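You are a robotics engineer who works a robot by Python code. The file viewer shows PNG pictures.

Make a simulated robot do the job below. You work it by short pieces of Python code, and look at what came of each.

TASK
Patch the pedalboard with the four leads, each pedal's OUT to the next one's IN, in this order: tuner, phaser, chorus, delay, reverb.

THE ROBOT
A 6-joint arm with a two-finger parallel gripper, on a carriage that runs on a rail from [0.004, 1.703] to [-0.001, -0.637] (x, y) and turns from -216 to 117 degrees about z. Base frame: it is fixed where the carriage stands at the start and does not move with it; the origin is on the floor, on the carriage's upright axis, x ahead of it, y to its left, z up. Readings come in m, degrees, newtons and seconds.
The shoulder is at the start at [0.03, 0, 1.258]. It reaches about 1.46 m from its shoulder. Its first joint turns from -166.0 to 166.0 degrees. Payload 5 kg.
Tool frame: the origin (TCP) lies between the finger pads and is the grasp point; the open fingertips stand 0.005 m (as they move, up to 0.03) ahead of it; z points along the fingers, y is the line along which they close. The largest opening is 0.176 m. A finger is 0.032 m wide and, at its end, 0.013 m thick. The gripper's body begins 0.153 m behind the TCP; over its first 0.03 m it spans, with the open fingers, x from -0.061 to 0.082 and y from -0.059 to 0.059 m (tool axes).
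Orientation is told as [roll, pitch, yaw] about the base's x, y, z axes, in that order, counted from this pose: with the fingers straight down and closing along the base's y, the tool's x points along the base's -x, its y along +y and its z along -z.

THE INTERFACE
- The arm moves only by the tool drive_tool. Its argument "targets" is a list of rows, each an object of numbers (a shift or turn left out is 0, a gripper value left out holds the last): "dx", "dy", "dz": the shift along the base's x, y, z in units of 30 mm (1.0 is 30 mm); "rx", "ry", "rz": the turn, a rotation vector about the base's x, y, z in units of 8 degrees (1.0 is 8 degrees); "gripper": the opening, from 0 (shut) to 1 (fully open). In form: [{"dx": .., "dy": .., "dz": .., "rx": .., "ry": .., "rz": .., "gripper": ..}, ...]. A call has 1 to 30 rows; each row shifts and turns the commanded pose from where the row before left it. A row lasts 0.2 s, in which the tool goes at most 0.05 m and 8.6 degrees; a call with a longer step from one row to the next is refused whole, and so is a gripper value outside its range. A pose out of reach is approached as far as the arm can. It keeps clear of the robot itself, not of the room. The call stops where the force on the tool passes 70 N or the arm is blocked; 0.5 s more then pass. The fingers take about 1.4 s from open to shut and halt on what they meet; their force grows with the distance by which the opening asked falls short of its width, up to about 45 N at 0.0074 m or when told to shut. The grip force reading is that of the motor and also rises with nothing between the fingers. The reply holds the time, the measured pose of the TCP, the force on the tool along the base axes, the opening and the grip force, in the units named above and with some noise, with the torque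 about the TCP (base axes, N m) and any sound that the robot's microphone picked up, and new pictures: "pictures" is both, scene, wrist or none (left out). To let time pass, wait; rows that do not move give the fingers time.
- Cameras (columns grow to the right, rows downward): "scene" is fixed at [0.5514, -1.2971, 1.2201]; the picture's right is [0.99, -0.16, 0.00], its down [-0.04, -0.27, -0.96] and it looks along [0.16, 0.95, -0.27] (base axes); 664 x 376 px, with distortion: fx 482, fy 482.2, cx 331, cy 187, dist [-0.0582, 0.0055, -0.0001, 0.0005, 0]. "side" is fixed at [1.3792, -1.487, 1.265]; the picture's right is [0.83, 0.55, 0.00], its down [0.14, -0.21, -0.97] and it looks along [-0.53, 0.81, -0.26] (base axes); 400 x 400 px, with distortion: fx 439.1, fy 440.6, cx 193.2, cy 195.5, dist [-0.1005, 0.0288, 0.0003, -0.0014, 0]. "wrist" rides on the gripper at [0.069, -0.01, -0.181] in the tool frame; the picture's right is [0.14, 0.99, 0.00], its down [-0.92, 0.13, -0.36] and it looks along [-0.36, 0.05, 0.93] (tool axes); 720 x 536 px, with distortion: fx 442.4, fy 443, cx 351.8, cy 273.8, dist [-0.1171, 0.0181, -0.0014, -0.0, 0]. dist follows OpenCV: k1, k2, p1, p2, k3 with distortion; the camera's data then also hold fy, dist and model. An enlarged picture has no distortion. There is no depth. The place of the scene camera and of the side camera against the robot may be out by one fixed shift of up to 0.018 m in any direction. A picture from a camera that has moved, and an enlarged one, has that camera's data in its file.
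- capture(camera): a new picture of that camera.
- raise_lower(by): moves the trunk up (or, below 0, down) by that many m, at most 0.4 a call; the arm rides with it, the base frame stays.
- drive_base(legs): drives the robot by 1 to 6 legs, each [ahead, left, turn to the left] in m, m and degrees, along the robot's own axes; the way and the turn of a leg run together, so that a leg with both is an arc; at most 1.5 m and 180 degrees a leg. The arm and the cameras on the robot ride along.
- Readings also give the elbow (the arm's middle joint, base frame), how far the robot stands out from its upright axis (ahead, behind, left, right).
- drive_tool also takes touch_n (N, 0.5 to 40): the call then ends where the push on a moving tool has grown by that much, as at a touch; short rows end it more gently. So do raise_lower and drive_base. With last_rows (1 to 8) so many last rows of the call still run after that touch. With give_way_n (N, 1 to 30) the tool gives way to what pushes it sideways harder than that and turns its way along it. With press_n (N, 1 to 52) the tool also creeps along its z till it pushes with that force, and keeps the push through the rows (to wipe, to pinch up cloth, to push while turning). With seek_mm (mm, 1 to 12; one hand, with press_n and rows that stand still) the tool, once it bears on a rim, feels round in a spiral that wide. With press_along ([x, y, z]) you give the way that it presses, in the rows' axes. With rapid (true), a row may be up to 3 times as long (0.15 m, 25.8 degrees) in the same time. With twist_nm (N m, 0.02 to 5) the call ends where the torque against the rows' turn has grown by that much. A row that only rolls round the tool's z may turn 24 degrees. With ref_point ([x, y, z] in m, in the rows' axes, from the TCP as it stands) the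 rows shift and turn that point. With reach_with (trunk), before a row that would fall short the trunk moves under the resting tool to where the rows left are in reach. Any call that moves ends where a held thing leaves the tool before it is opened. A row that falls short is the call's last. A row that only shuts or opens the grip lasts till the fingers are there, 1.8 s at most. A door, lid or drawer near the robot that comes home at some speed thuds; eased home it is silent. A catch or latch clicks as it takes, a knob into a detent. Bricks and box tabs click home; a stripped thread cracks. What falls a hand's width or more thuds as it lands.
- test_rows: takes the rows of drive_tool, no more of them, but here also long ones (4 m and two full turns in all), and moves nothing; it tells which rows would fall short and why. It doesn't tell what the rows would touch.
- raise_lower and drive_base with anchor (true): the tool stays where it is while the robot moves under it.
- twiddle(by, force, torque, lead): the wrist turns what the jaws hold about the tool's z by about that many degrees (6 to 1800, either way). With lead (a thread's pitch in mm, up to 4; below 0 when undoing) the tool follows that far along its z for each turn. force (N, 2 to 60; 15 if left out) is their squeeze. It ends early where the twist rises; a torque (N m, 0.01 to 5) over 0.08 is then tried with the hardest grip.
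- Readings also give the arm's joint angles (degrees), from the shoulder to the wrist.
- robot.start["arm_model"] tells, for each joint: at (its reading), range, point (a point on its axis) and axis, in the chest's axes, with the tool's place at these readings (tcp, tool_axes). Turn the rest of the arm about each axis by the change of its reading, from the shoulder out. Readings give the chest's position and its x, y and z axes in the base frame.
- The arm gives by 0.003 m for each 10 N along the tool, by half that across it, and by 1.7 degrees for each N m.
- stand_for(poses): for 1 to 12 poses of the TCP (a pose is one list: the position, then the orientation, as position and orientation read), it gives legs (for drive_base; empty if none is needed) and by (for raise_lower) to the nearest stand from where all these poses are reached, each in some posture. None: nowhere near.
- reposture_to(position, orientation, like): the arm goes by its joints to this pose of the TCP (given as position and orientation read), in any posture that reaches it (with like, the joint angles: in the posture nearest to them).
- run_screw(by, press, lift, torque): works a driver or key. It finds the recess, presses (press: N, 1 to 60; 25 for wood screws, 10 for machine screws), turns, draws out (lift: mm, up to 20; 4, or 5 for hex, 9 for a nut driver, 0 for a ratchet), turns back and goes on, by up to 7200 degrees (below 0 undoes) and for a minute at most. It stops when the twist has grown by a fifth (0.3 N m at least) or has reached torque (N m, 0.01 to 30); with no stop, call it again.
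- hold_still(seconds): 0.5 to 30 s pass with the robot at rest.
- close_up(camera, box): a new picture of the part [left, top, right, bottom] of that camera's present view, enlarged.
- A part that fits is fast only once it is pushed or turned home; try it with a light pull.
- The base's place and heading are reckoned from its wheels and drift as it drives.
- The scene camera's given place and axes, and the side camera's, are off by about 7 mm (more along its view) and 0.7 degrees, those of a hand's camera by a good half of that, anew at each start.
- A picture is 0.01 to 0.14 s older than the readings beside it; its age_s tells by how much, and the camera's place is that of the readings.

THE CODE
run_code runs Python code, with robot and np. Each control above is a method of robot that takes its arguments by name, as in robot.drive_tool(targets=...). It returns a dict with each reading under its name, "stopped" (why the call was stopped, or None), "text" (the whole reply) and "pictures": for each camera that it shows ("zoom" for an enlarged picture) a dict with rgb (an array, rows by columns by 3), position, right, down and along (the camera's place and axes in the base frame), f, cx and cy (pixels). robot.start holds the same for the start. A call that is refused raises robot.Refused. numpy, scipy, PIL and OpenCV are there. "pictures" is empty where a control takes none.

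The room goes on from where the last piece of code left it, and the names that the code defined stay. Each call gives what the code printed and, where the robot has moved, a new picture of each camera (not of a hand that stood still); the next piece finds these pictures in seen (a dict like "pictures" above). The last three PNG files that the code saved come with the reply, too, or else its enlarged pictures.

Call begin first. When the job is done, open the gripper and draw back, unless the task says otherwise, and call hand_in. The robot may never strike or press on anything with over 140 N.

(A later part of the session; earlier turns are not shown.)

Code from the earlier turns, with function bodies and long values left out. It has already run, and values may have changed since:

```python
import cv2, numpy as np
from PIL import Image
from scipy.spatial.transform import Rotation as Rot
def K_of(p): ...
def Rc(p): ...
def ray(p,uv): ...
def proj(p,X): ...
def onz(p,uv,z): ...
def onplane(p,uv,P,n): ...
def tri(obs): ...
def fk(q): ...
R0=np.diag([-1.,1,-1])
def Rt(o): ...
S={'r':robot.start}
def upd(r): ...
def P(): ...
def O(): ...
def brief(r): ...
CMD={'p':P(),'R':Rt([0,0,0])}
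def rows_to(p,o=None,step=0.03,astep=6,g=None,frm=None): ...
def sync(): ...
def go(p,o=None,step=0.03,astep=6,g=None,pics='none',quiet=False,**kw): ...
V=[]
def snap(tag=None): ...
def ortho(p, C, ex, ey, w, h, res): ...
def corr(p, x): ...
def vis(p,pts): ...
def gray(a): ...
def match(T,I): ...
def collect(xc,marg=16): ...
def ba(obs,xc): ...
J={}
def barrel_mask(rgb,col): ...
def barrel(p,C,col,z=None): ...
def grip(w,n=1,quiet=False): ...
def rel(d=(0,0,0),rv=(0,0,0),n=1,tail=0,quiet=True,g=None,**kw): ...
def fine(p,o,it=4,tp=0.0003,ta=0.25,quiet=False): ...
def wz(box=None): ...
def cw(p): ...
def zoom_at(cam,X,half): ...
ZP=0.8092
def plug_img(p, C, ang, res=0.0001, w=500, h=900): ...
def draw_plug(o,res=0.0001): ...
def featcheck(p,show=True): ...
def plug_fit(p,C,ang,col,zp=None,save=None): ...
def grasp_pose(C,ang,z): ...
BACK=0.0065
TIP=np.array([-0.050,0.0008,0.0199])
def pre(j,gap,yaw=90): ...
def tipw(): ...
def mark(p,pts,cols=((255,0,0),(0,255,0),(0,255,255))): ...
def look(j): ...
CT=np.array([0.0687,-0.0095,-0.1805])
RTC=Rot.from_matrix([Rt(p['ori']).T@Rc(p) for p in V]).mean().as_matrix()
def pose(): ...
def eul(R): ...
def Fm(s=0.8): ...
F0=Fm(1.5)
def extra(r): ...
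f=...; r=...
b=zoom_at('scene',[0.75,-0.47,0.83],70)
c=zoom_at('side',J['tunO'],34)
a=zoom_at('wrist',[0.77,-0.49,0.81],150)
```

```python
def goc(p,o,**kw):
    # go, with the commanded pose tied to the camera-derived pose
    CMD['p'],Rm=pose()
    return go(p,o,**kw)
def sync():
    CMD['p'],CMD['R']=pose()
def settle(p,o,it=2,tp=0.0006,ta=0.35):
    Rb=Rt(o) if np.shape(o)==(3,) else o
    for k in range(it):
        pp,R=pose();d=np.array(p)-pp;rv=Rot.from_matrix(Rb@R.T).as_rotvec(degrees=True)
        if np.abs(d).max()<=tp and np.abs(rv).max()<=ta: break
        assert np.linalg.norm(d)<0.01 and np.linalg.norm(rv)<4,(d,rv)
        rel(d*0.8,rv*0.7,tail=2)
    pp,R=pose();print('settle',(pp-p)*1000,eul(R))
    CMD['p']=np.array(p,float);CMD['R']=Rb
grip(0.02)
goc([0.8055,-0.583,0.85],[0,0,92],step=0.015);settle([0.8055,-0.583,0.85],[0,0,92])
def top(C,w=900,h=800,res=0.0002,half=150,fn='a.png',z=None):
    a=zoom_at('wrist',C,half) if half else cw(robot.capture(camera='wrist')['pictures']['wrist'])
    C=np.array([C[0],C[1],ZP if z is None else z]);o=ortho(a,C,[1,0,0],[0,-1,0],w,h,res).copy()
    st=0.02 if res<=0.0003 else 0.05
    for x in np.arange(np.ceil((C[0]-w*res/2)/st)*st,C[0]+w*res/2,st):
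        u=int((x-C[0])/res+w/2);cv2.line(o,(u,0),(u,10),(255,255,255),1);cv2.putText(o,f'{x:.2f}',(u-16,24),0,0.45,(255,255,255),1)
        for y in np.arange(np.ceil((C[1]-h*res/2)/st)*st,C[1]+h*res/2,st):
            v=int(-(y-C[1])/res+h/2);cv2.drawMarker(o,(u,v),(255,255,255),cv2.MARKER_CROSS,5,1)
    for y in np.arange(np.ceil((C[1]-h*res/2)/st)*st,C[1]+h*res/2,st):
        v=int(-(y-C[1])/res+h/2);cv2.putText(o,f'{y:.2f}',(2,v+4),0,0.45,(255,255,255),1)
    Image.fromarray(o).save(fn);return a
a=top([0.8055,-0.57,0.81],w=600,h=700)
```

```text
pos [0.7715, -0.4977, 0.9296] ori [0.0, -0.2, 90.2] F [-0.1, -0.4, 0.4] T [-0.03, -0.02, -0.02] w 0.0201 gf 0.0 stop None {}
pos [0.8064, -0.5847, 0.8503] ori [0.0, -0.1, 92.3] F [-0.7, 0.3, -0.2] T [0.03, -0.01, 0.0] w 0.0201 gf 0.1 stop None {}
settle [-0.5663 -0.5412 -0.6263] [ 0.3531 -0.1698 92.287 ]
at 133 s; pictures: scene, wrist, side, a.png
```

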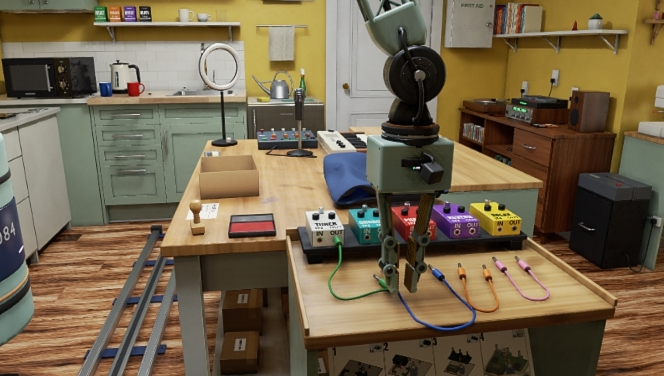

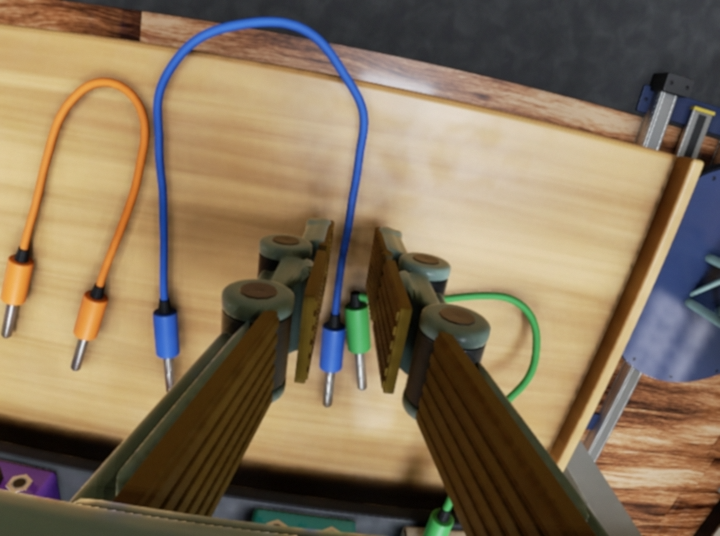

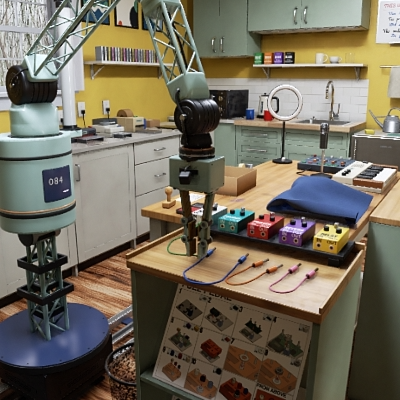

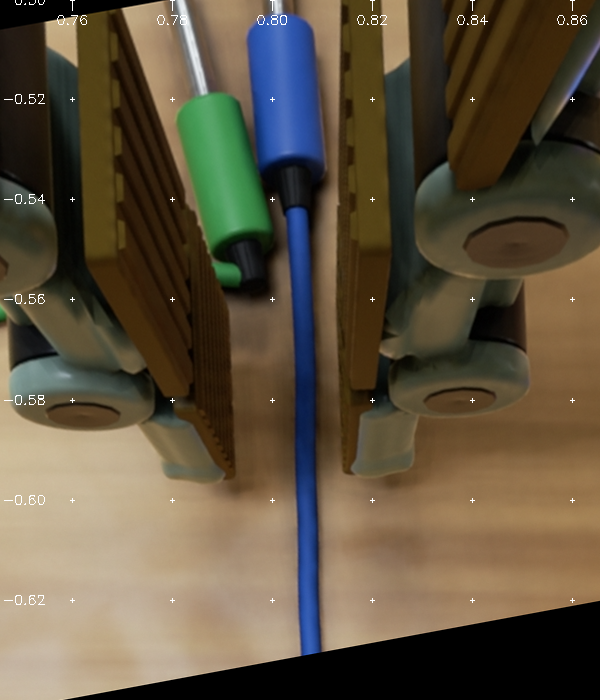

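```python
go([0.8062,-0.581,0.833],step=0.005)
r=go([0.8062,-0.581,0.826],step=0.001,touch_n=4);print(pose()[0],Fm()-F0)
rel((0,0,0.0005),tail=1)
grip(0.008);grip(0.0,2)
print(Fm()-F0)
rel((0,0,0.004),n=2)
rel((0.012,-0.004,0),(0,0,-8),n=5)
rel((0.028,0.0,0),(0,0,0),n=8,tail=1,quiet=False)
a=top([0.84,-0.55,0.81],w=800,h=700)
```

```text
pos [0.8047, -0.581, 0.8334] ori [0.3, -0.2, 92.2] F [-0.1, -0.2, -0.7] T [-0.01, 0.0, -0.01] w 0.0201 gf 0.1 stop None {}
pos [0.8063, -0.5815, 0.8286] ori [0.3, -0.2, 92.2] F [0.2, -0.3, -0.1] T [-0.01, 0.01, 0.02] w 0.0201 gf 0.0 stop stopped in row 8: the force on the tool changed by as much as was asked; the commanded pose now lies on the row's line, as far along as the tool got {}
[ 0.806  -0.5813  0.8298] [-0.01  0.09  0.61]
pos [0.8064, -0.5815, 0.8286] ori [0.3, -0.2, 92.2] F [0.0, 0.6, -0.6] T [0.02, -0.01, 0.02] w 0.0077 gf 0.1 stop None {}
pos [0.8065, -0.5817, 0.8291] ori [0.2, -0.2, 92.2] F [-0.6, -1.0, 4.6] T [-0.06, -0.12, 0.02] w 0.0023 gf 42.7 stop None {}
[ 0.33 -0.31  2.37]
pos [0.8439, -0.5854, 0.833] ori [0.3, 0.0, 84.0] F [-0.8, -0.8, 0.8] T [0.01, 0.02, -0.04] w 0.0025 gf 44.4 stop None {}
at 146 s; pictures: scene, wrist, side, a.png
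```

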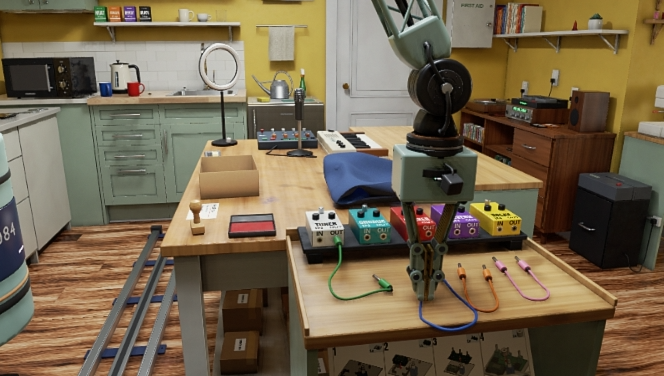

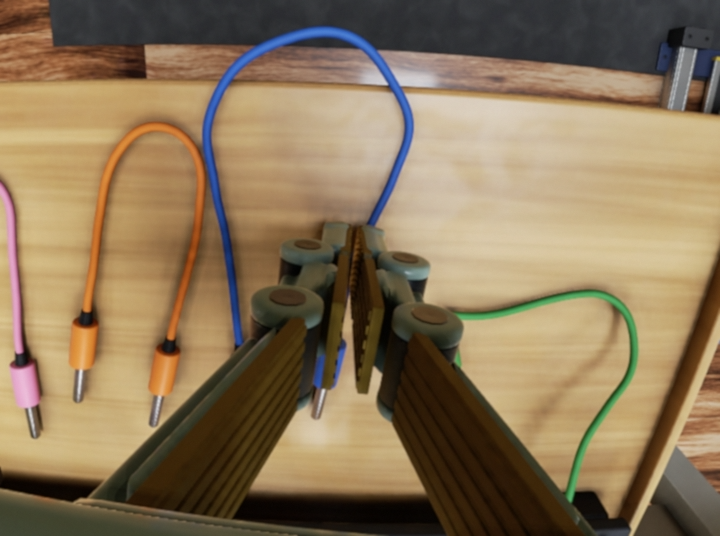

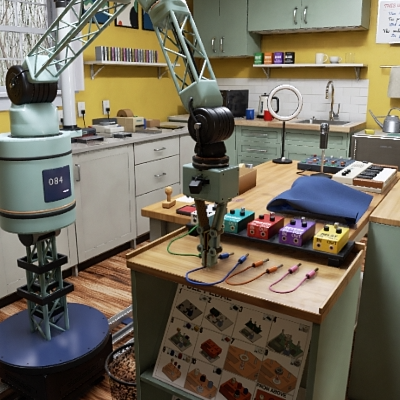

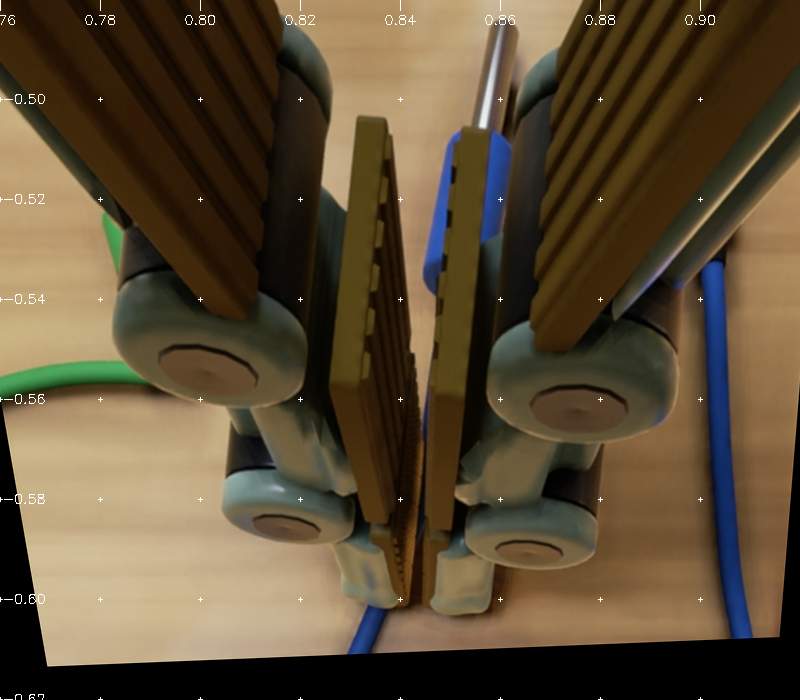

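```python
rel((0,0,-0.003),n=2);grip(0.016,2);rel((0,0,0.035),n=4,tail=1)
def in_tool(C):
    pp,R=pose();return R.T@(C-pp)
def hover(C,ang,col,op=0.028,zh=0.85):
    grip(op,quiet=True)
    p,o=grasp_pose(C,ang,zh);goc(p,o,step=0.015,quiet=True);robot.hold_still(seconds=0.5)
    z=zoom_at('wrist',[C[0],C[1],ZP],110);C,ang=plug_fit(z,C,ang,col,save='b.png')
    top(C,w=700,h=700,half=170)
    return C,ang
def pick(C,ang,col,zh=0.85):
    p,o=grasp_pose(C,ang,zh);goc(p,o,step=0.01,quiet=True);settle(p,o,it=1)
    p,o=grasp_pose(C,ang,0.8335);r=go(p,o,step=0.003,touch_n=6)
    if r['stopped']: print('early touch',pose()[0]);return None
    z=zoom_at('wrist',C,110);C,ang=plug_fit(z,C,ang,col,save='b.png');t=in_tool(C);print('in tool',t)
    pp,R=pose();d=R@np.array([t[0]+BACK,t[1]-0.0005,0]);d[2]=0
    if np.linalg.norm(d)>0.004: print('far off');return None
    rel(d,tail=1)
    r=rel((0,0,-0.007),n=9,touch_n=4);print('down',pose()[0],r['stopped'])
    rel((0,0,0.0006),tail=1)
    grip(0.016,quiet=True);r=grip(0.0,2);print(Fm()-F0)
    pp,R=pose();print('gripped at',pp,eul(R))
    S['zg']=pp[2]
    z=zoom_at('wrist',C,110);Image.fromarray(draw_plug(plug_img(z,C,ang,h=1000)[0])).save('b.png')
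    sync()
    return C,ang
C,ang=hover([0.853,-0.522],81,'blue')
```

```text
pos [0.8457, -0.586, 0.8314] ori [0.3, 0.0, 84.2] F [1.2, 0.7, 5.0] T [-0.03, 0.05, -0.01] w 0.0156 gf 0.0 stop None {}
plug [ 0.8531 -0.5227  0.8092] 76.8 size [12.6556 28.7992]
at 151 s; pictures: scene, wrist, side, b.png, a.png
```

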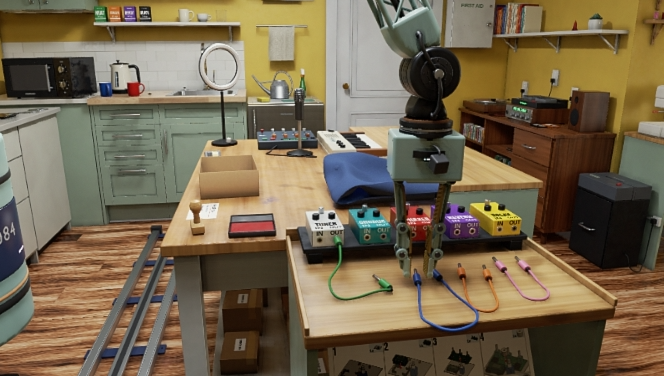

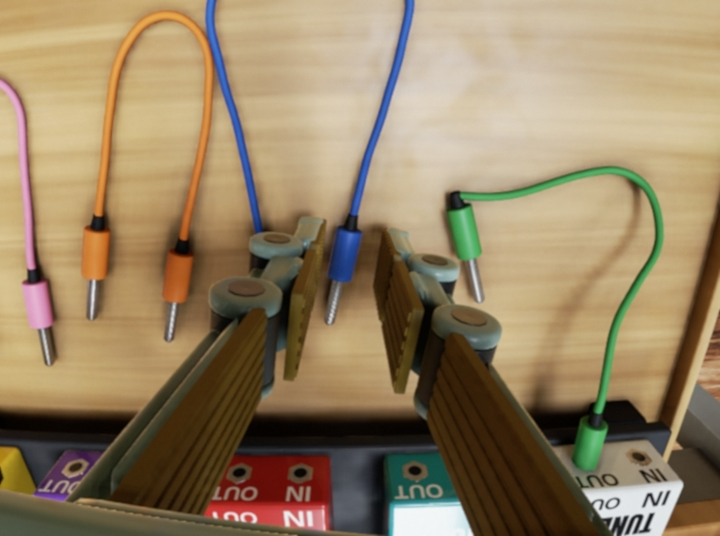

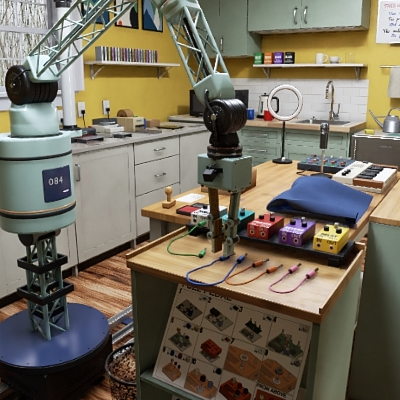

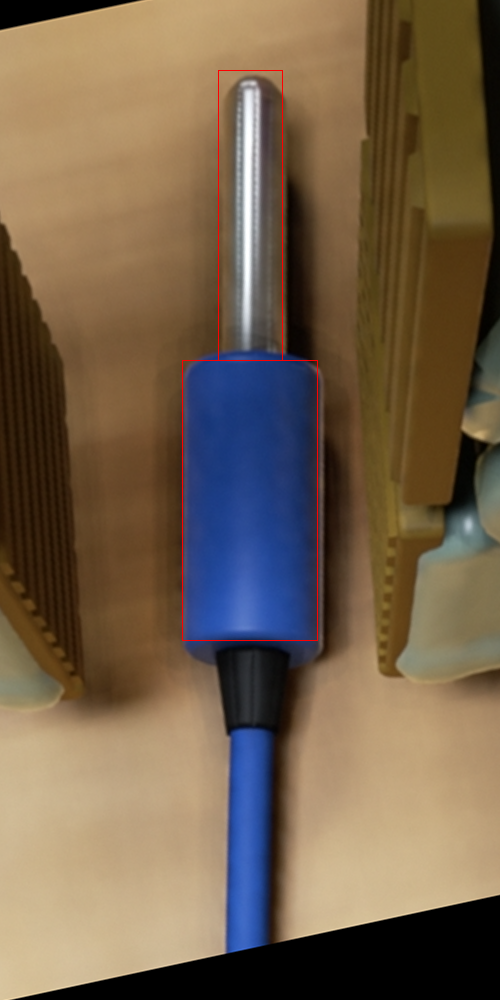

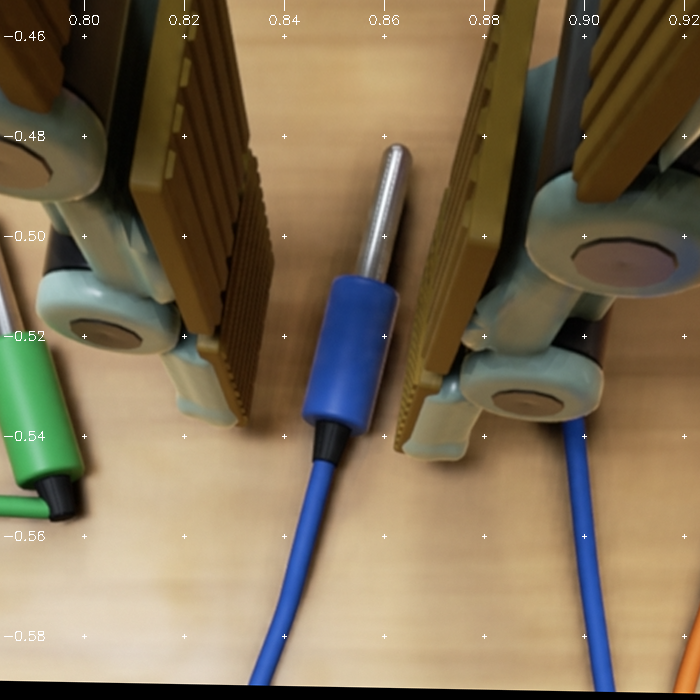

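```python
res=pick(C,ang,'blue')
if res:
    p,R=pose();go(p+[0,0,0.025],step=0.005)
    go([0.78,-0.572,0.854],[0,0,108],step=0.006,astep=3)
    robot.capture(camera='scene')
    go([0.707,-0.612,0.850],[0,0,135],step=0.006,astep=3)
    top([0.78,-0.58,0.81],w=1000,h=700,res=0.0004,half=0)
```

```text
settle [-0.2135 -1.138   0.9853] [ 0.1571  0.3699 76.5135]
pos [0.853, -0.5297, 0.8349] ori [0.0, 0.3, 76.6] F [0.0, -0.1, -0.5] T [0.04, -0.01, 0.02] w 0.0276 gf 0.1 stop None {}
plug [ 0.8544 -0.5218  0.8092] 76.3 size [12.518  29.0354]
in tool [-0.0073  0.0001  0.0256]
down [ 0.8531 -0.5281  0.8302] stopped in row 9: the force on the tool changed by as much as was asked; the commanded pose now lies on the row's line, as far along as the tool got
pos [0.854, -0.5285, 0.8288] ori [0.0, 0.3, 76.6] F [-0.4, -1.2, 0.6] T [-0.02, 0.03, -0.01] w 0.0135 gf 45.2 stop None {}
[0.12 0.31 0.45]
gripped at [ 0.8532 -0.528   0.8301] [-0.0337  0.2385 76.4514]
pos [0.8538, -0.5292, 0.8555] ori [-0.1, 0.2, 76.6] F [-0.3, 0.1, 1.0] T [0.0, -0.03, 0.0] w 0.0135 gf 44.0 stop None {}
pos [0.7797, -0.5719, 0.8536] ori [0.3, -0.4, 108.2] F [-0.3, 0.4, 0.0] T [0.02, 0.03, 0.01] w 0.0135 gf 44.1 stop None {}
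pos [0.707, -0.6133, 0.8496] ori [-0.2, -0.4, 135.0] F [0.0, -0.8, -0.1] T [0.04, -0.01, -0.02] w 0.0135 gf 44.6 stop None {}
at 168 s; pictures: scene, wrist, side, b.png, a.png
```

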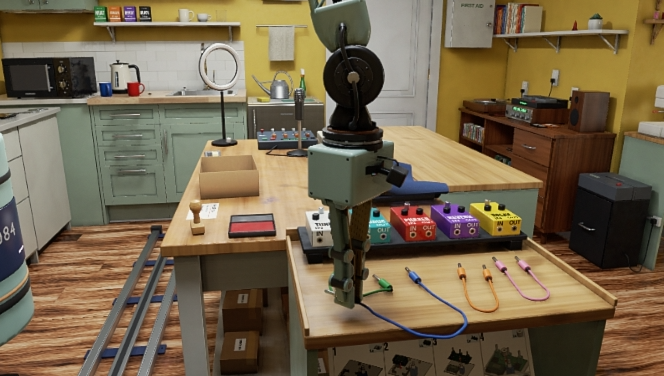

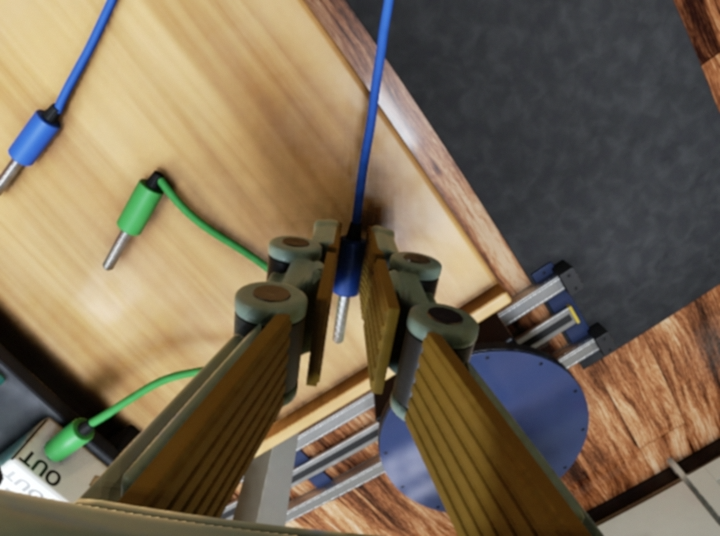

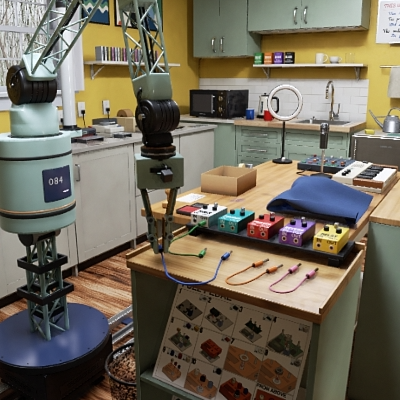

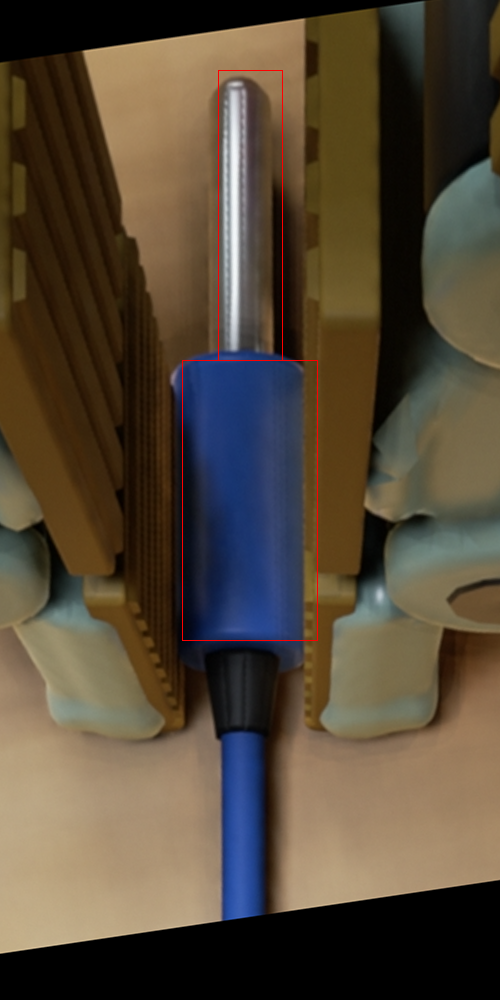

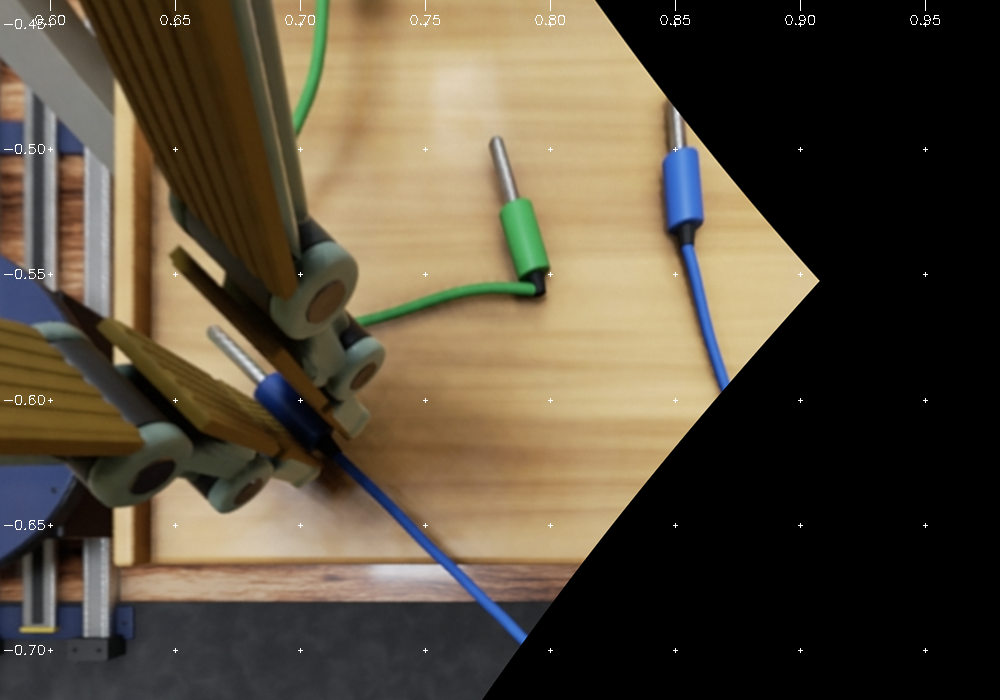

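```python
go([0.703,-0.612,0.845],[0,0,153],step=0.005,astep=2)
print(S['r']['joint angles'])
go([0.703,-0.612,0.834],[0,0,153],step=0.003,touch_n=4)
b=zoom_at('scene',[0.79,-0.60,0.80],110);Image.fromarray(b['rgb']).save('b.png')
top([0.78,-0.58,0.81],w=1000,h=700,res=0.0004,half=0)
```

```text
pos [0.7037, -0.6124, 0.8444] ori [-0.1, -0.3, 153.1] F [0.2, 0.3, -0.2] T [0.01, 0.0, -0.01] w 0.0135 gf 44.9 stop None {}
[11.9, 51.8, 0.0, 114.8, 0.9, 13.7, -166.0]
pos [0.7036, -0.6134, 0.8343] ori [-0.2, -0.5, 153.3] F [-0.5, 0.1, 0.1] T [0.01, 0.01, -0.01] w 0.0135 gf 44.8 stop None {}
at 172 s; pictures: scene, wrist, side, b.png, a.png
```

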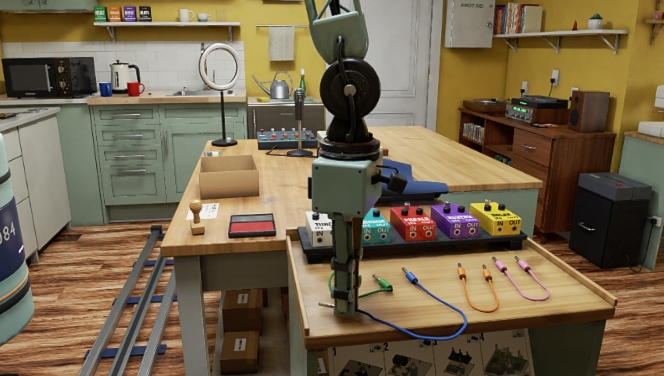

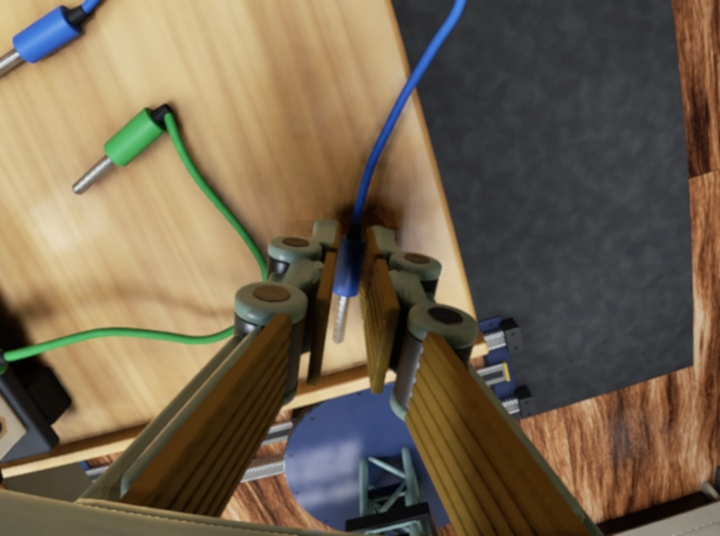

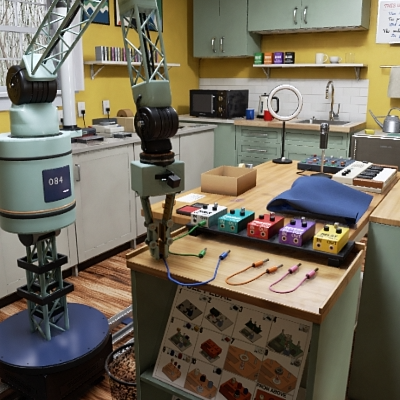

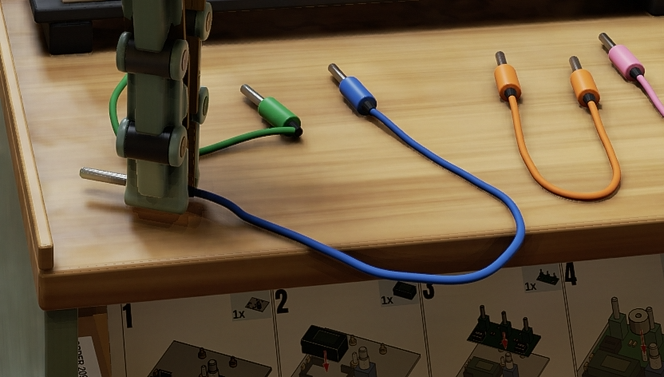

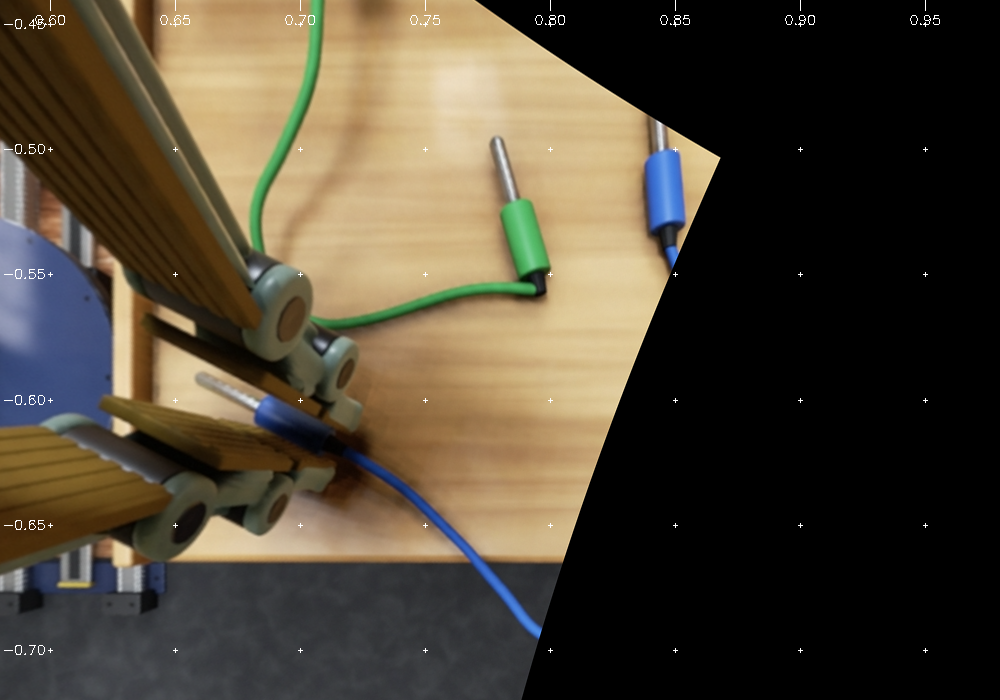

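```python
go([0.699,-0.608,0.834],[0,0,143],step=0.003,astep=2)
r=rel((0,0,-0.006),n=8,touch_n=4);print(pose()[0],r['stopped']);rel((0,0,0.0007))
grip(0.019,2);robot.hold_still(seconds=1.5)
z=zoom_at('wrist',[0.694,-0.604,ZP],110);Image.fromarray(z['rgb']).save('c.png')
grip(0.026,2);robot.hold_still(seconds=1.5)
b=zoom_at('scene',[0.79,-0.60,0.80],110);Image.fromarray(b['rgb']).save('b.png')
top([0.72,-0.60,0.81],w=800,h=700,res=0.0002,half=170)
```

```text
pos [0.6996, -0.6082, 0.8333] ori [-0.2, -0.1, 143.3] F [0.3, 0.4, 0.4] T [0.0, -0.04, 0.02] w 0.0135 gf 44.2 stop None {}
[ 0.6984 -0.6082  0.8285] stopped in row 7: the force on the tool changed by as much as was asked; the commanded pose now lies on the row's line, as far along as the tool got
pos [0.6992, -0.6087, 0.8291] ori [-0.2, -0.1, 143.4] F [-0.7, 0.2, 0.0] T [0.0, 0.0, 0.01] w 0.019 gf 0.1 stop None {}
pos [0.6992, -0.6087, 0.8291] ori [-0.2, -0.1, 143.4] F [-0.1, 0.3, 0.1] T [0.01, -0.02, 0.0] w 0.0265 gf 0.6 stop None {}
at 181 s; pictures: scene, wrist, side, c.png, b.png, a.png
```

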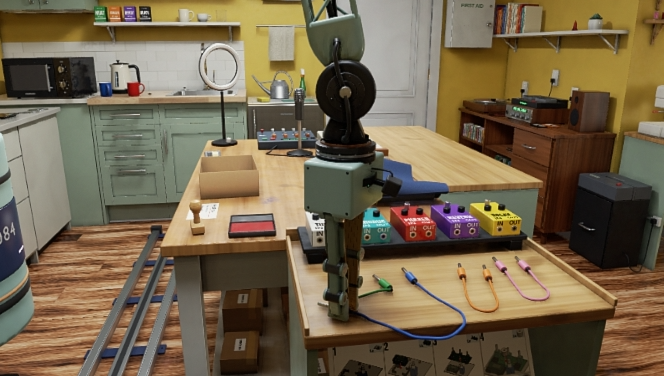

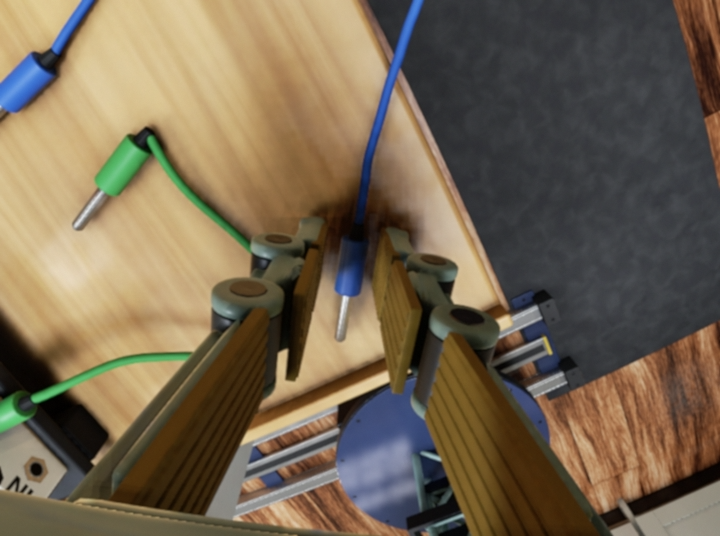

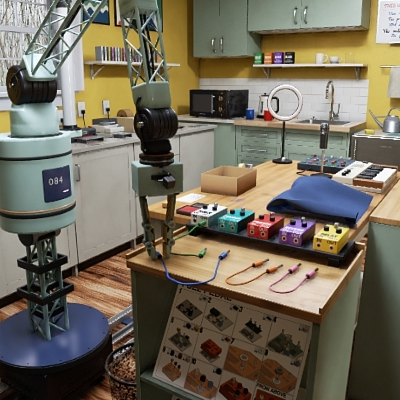

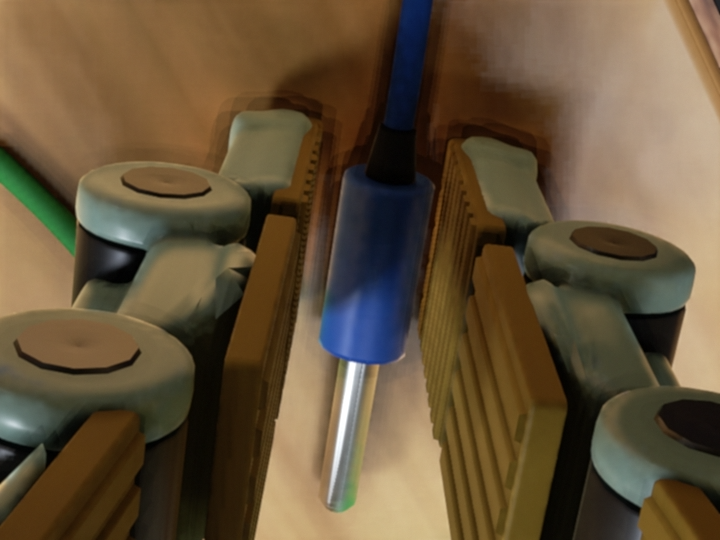

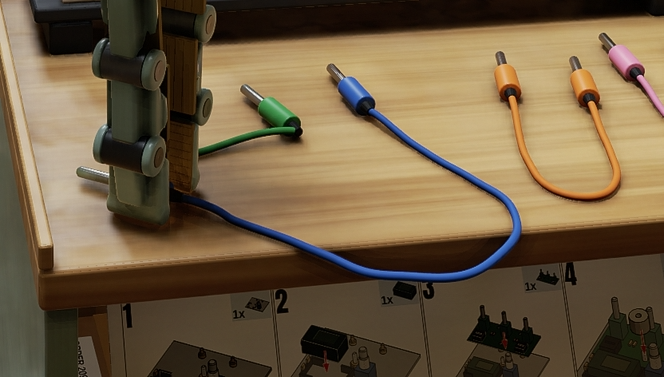

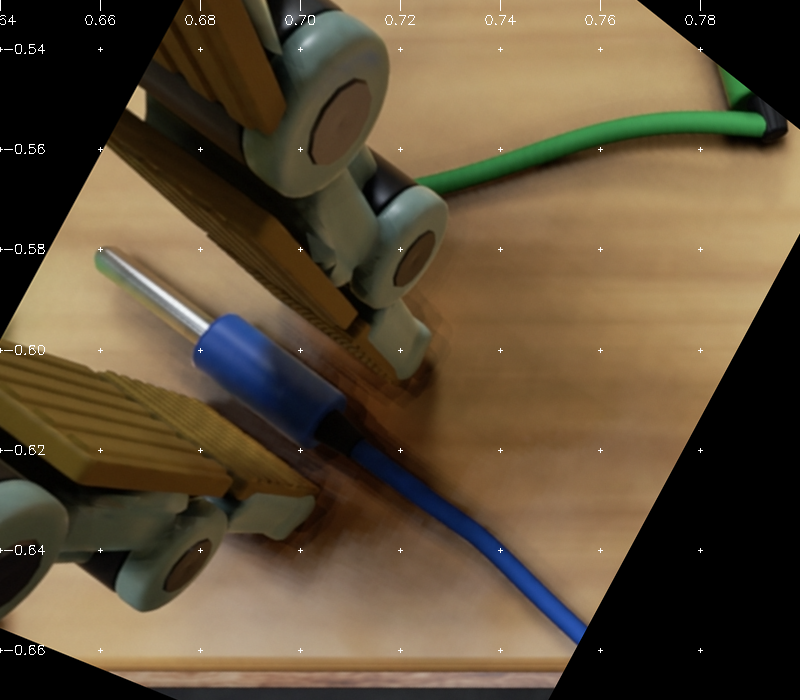

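```python
rel((0,0,0.04),n=5,tail=1)
BACK=-0.003
C,ang=hover([0.789,-0.533],103,'green',op=0.024)
```

```text
plug [ 0.79   -0.5343  0.8092] 105.8 size [12.4484 28.5462]
at 186 s; pictures: scene, wrist, side, b.png, a.png
```

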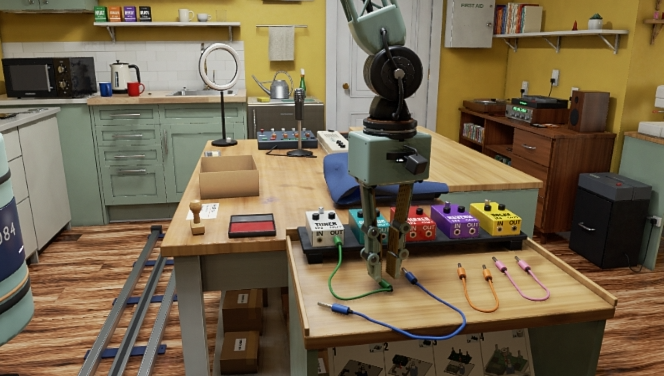

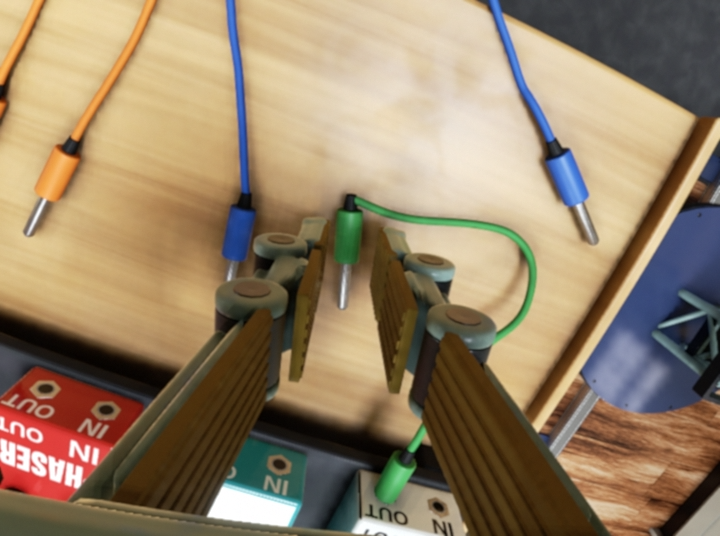

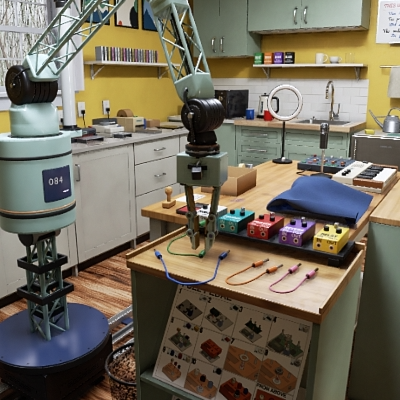

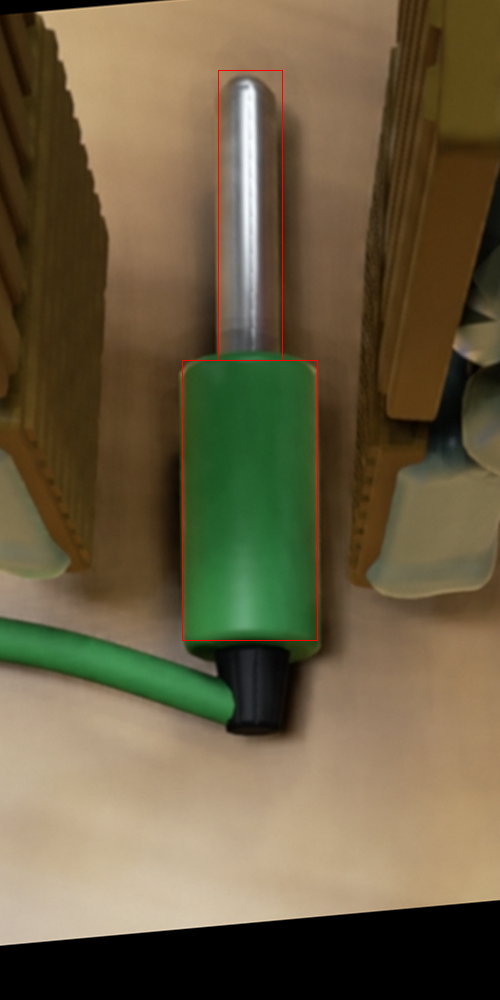

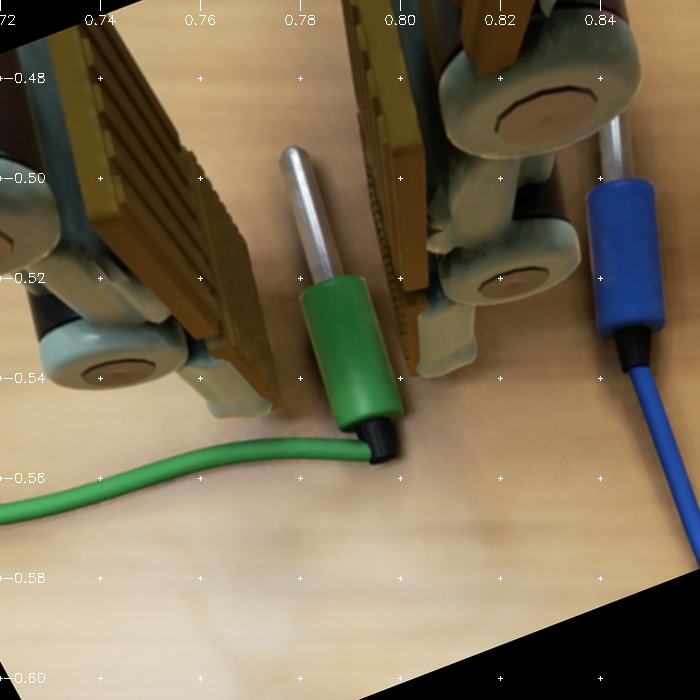

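```python
BACK=-0.0045
res=pick(C,ang,'green')
def tip_along(C,ang):
    return -in_tool(C)[0]+0.043
def jack_view(j,fn='a.png'):
    robot.hold_still(seconds=0.5)
    pp,R=pose();T=pp+R@TIP
    a=zoom_at('wrist',J[j]+[0,-0.012,0],60)
    o=ortho(a,J[j],[1,0,0],[0,0,-1],300,300,0.00008);g=cv2.GaussianBlur(o.max(2).astype(np.float32),(0,0),1.5)
    yy,xx=np.mgrid[:131,:131];rr=np.hypot(xx-65,yy-65);Tm=((rr>48)&(rr<65)).astype(np.float32);Tm/=Tm.sum();D=(rr<44).astype(np.float32);Tm-=D/D.sum()
    sc=cv2.filter2D(np.log(g+8),-1,Tm);sc[:70]=sc[230:]=-9;sc[:,:90]=sc[:,210:]=-9;v,u=np.unravel_index(sc.argmax(),sc.shape)
    Ja=J[j]+np.array([u-149.5,0,-(v-149.5)])*0.00008
    Jy=onz(a,proj(a,Ja),J[j][2])
    o=o.copy();cv2.circle(o,(int(u),int(v)),48,(0,255,0),1)
    o2=ortho(a,[T[0],T[1]-0.01,T[2]],[1,0,0],[0,-1,0],300,600,0.00008).copy()
    cv2.line(o2,(110,200),(110,600),(255,0,0),1);cv2.line(o2,(189,200),(189,600),(255,0,0),1);cv2.drawMarker(o2,(150,175),(255,0,0),cv2.MARKER_CROSS,20,1)
    Image.fromarray(np.hstack([np.vstack([o,np.zeros_like(o)]),o2,cv2.resize(a['rgb'],(800,600))])).save(fn)
    print('pose',pp,eul(R),'jack app-model',(Jy-J[j])*1000,'tip-jack',(T-Jy)*1000)
    return T-Jy
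if res:
    TIP=np.array([-tip_along(*res),0.0014,0.0218]);print(TIP)
    p,R=pose();go(p+[0,0,0.03],step=0.005)
    go(pre('phaI',0.025),[0,0,90],step=0.007,astep=3)
    go(pre('phaI',0.006),[0,0,90],step=0.003,touch_n=5)
    settle(pre('phaI',0.006),[0,0,90],it=1)
    err=jack_view('phaI')
```

```text
settle [ 0.6946 -0.2667  0.7869] [  0.2227   0.047  105.5107]
pos [0.7897, -0.531, 0.8341] ori [-0.1, 0.1, 105.6] F [0.2, 0.6, 0.7] T [-0.02, 0.04, 0.02] w 0.024 gf 0.8 stop None {}
plug [ 0.7928 -0.5313  0.8092] 106.1 size [11.6918 28.8255]
in tool [ 0.0027 -0.0028  0.0246]
down [ 0.7933 -0.5284  0.8292] None
pos [0.7924, -0.5288, 0.8279] ori [0.1, -0.2, 106.0] F [-0.4, 0.3, 0.1] T [0.02, 0.01, 0.02] w 0.0137 gf 43.7 stop None {}
[ 0.04 -0.22  0.06]
gripped at [ 0.7924 -0.5277  0.8285] [  0.0313  -0.2681 106.0677]
[-0.0393  0.0014  0.0218]
pos [0.7927, -0.5282, 0.8576] ori [0.1, -0.2, 106.0] F [-0.3, 0.8, -0.3] T [-0.01, 0.0, 0.0] w 0.0137 gf 43.7 stop None {}
pos [0.8837, -0.4764, 0.8737] ori [0.1, 0.3, 90.0] F [-0.8, 0.0, 0.4] T [-0.06, 0.04, -0.02] w 0.0137 gf 44.5 stop None {}
pos [0.8824, -0.4599, 0.8719] ori [0.0, 0.2, 90.1] F [0.3, -0.3, -0.2] T [-0.02, -0.01, 0.01] w 0.0137 gf 44.5 stop None {}
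settle [0.7737 1.2014 0.544 ] [-0.0993 -0.3652 89.9181]
pose [ 0.8833 -0.4572  0.8745] [-0.1008 -0.3652 89.9382] jack app-model [0.4512 1.7907 0.    ] tip-jack [ 0.3853 -6.5513  0.8936]
at 203 s; pictures: scene, wrist, side, b.png, a.png
```

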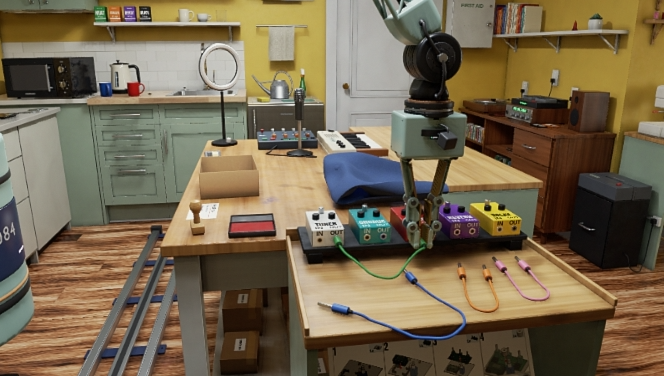

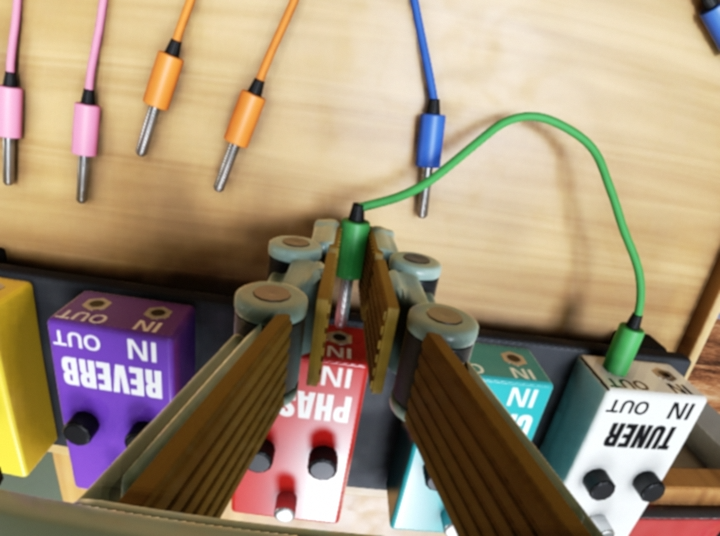

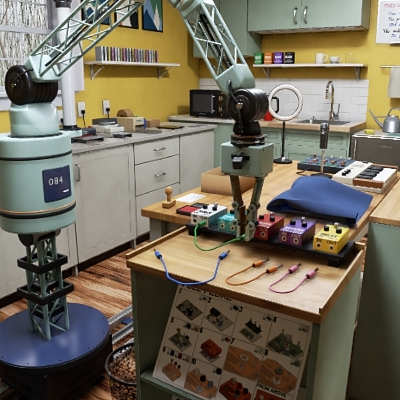

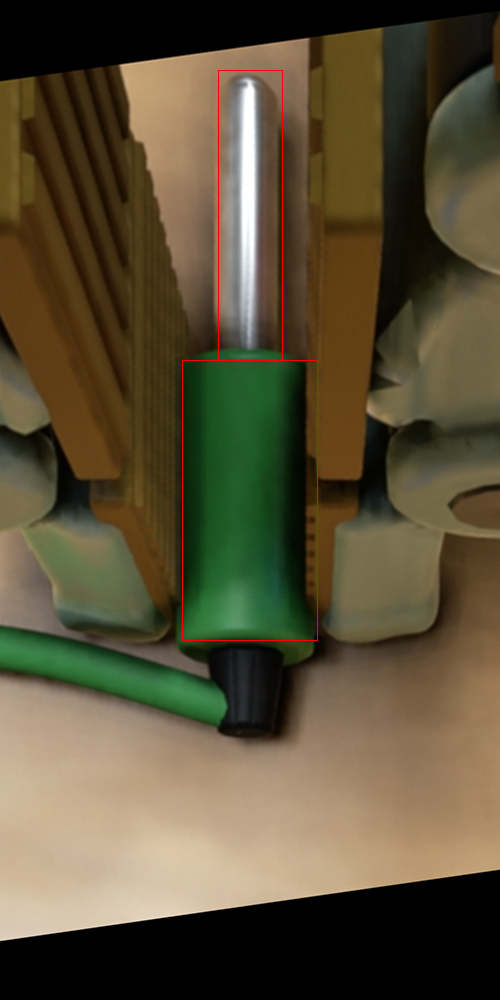

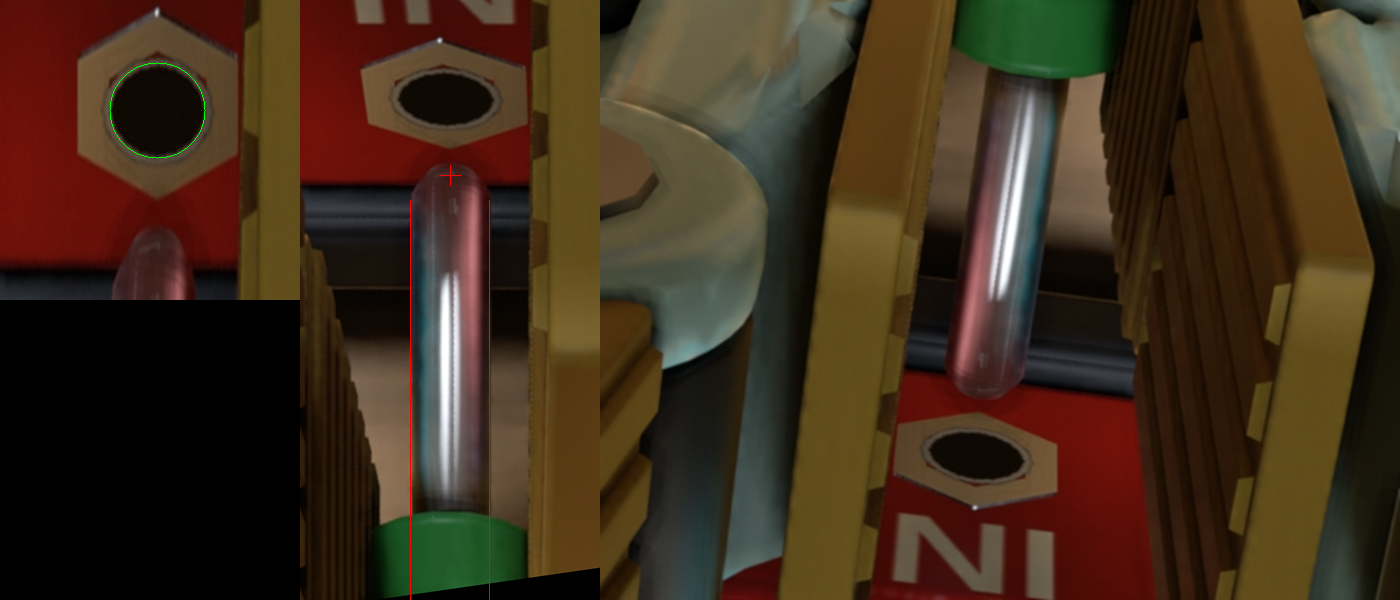

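```python
def push(y_end,fmax=7,step=0.003,stop_snap=True,touch=15):
    f=Fm()-F0;snap_=False
    for k in range(20):
        y=pose()[0][1];dy=min(step,y_end-y)
        if dy<0.0006: break
        lat=np.clip(np.array([f[0]*0.00014,0,f[2]*0.00022]),-0.0007,0.0007)
        r=rel(lat+[0,dy,0],n=2,touch_n=touch);e=extra(r);f=Fm()-F0;e+=extra(S['r']);print(pose()[0],f,S['r']['torque'],e)
        if any('snap' in s for s in e): snap_=True
        if r['stopped'] or f[1]<-fmax or (snap_ and stop_snap): break
    return snap_,f
F0=Fm(1.5)
rel((-0.0003,0.002,-0.0014),n=2,tail=1)
yj=J['phaI'][1]+0.0018
yh=yj+TIP[0]+0.030;print('home y',yh)
s,f=push(yj+TIP[0]+0.009,fmax=6,touch=8)
if f[1]>-6: s,f=push(yh-0.0115,fmax=13)
a,b,c=look('phaI')
```

```text
home y -0.4205481460222146
[ 0.8828 -0.453   0.8722] [ 0.   -0.15  0.17] [0.02, 0.0, -0.03] []
[ 0.8827 -0.4512  0.8719] [ 0.04 -0.24  0.01] [0.02, 0.02, -0.02] []
[ 0.8829 -0.4471  0.8729] [-2.23  0.32  0.53] [0.04, 0.06, 0.1] []
[ 0.8816 -0.4437  0.8726] [-2.1   0.02  0.17] [-0.03, 0.07, 0.07] []
[ 0.8836 -0.4427  0.8725] [-1.55 -0.92  0.39] [-0.01, 0.0, 0.02] []
[ 0.8833 -0.4399  0.8726] [-1.01 -1.12  0.31] [0.0, 0.01, 0.03] []
[ 0.8813 -0.4404  0.8735] [-1.27 -4.08  0.4 ] [-0.08, 0.01, 0.04] []
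[ 0.8827 -0.434   0.8729] [ 0.5  -2.39 -0.17] [-0.03, -0.03, -0.02] []
[ 0.8813 -0.4341  0.8717] [ 1.87 -4.63  0.33] [-0.08, 0.0, -0.05] []
[ 0.8818 -0.434   0.8723] [-0.54 -7.3   0.86] [-0.13, 0.01, 0.03] []
[ 0.8827 -0.432   0.872 ] [-0.07 -9.46  0.31] [-0.2, 0.02, 0.05] []
at 224 s; pictures: scene, wrist, side, a.png, b.png, c.png
```

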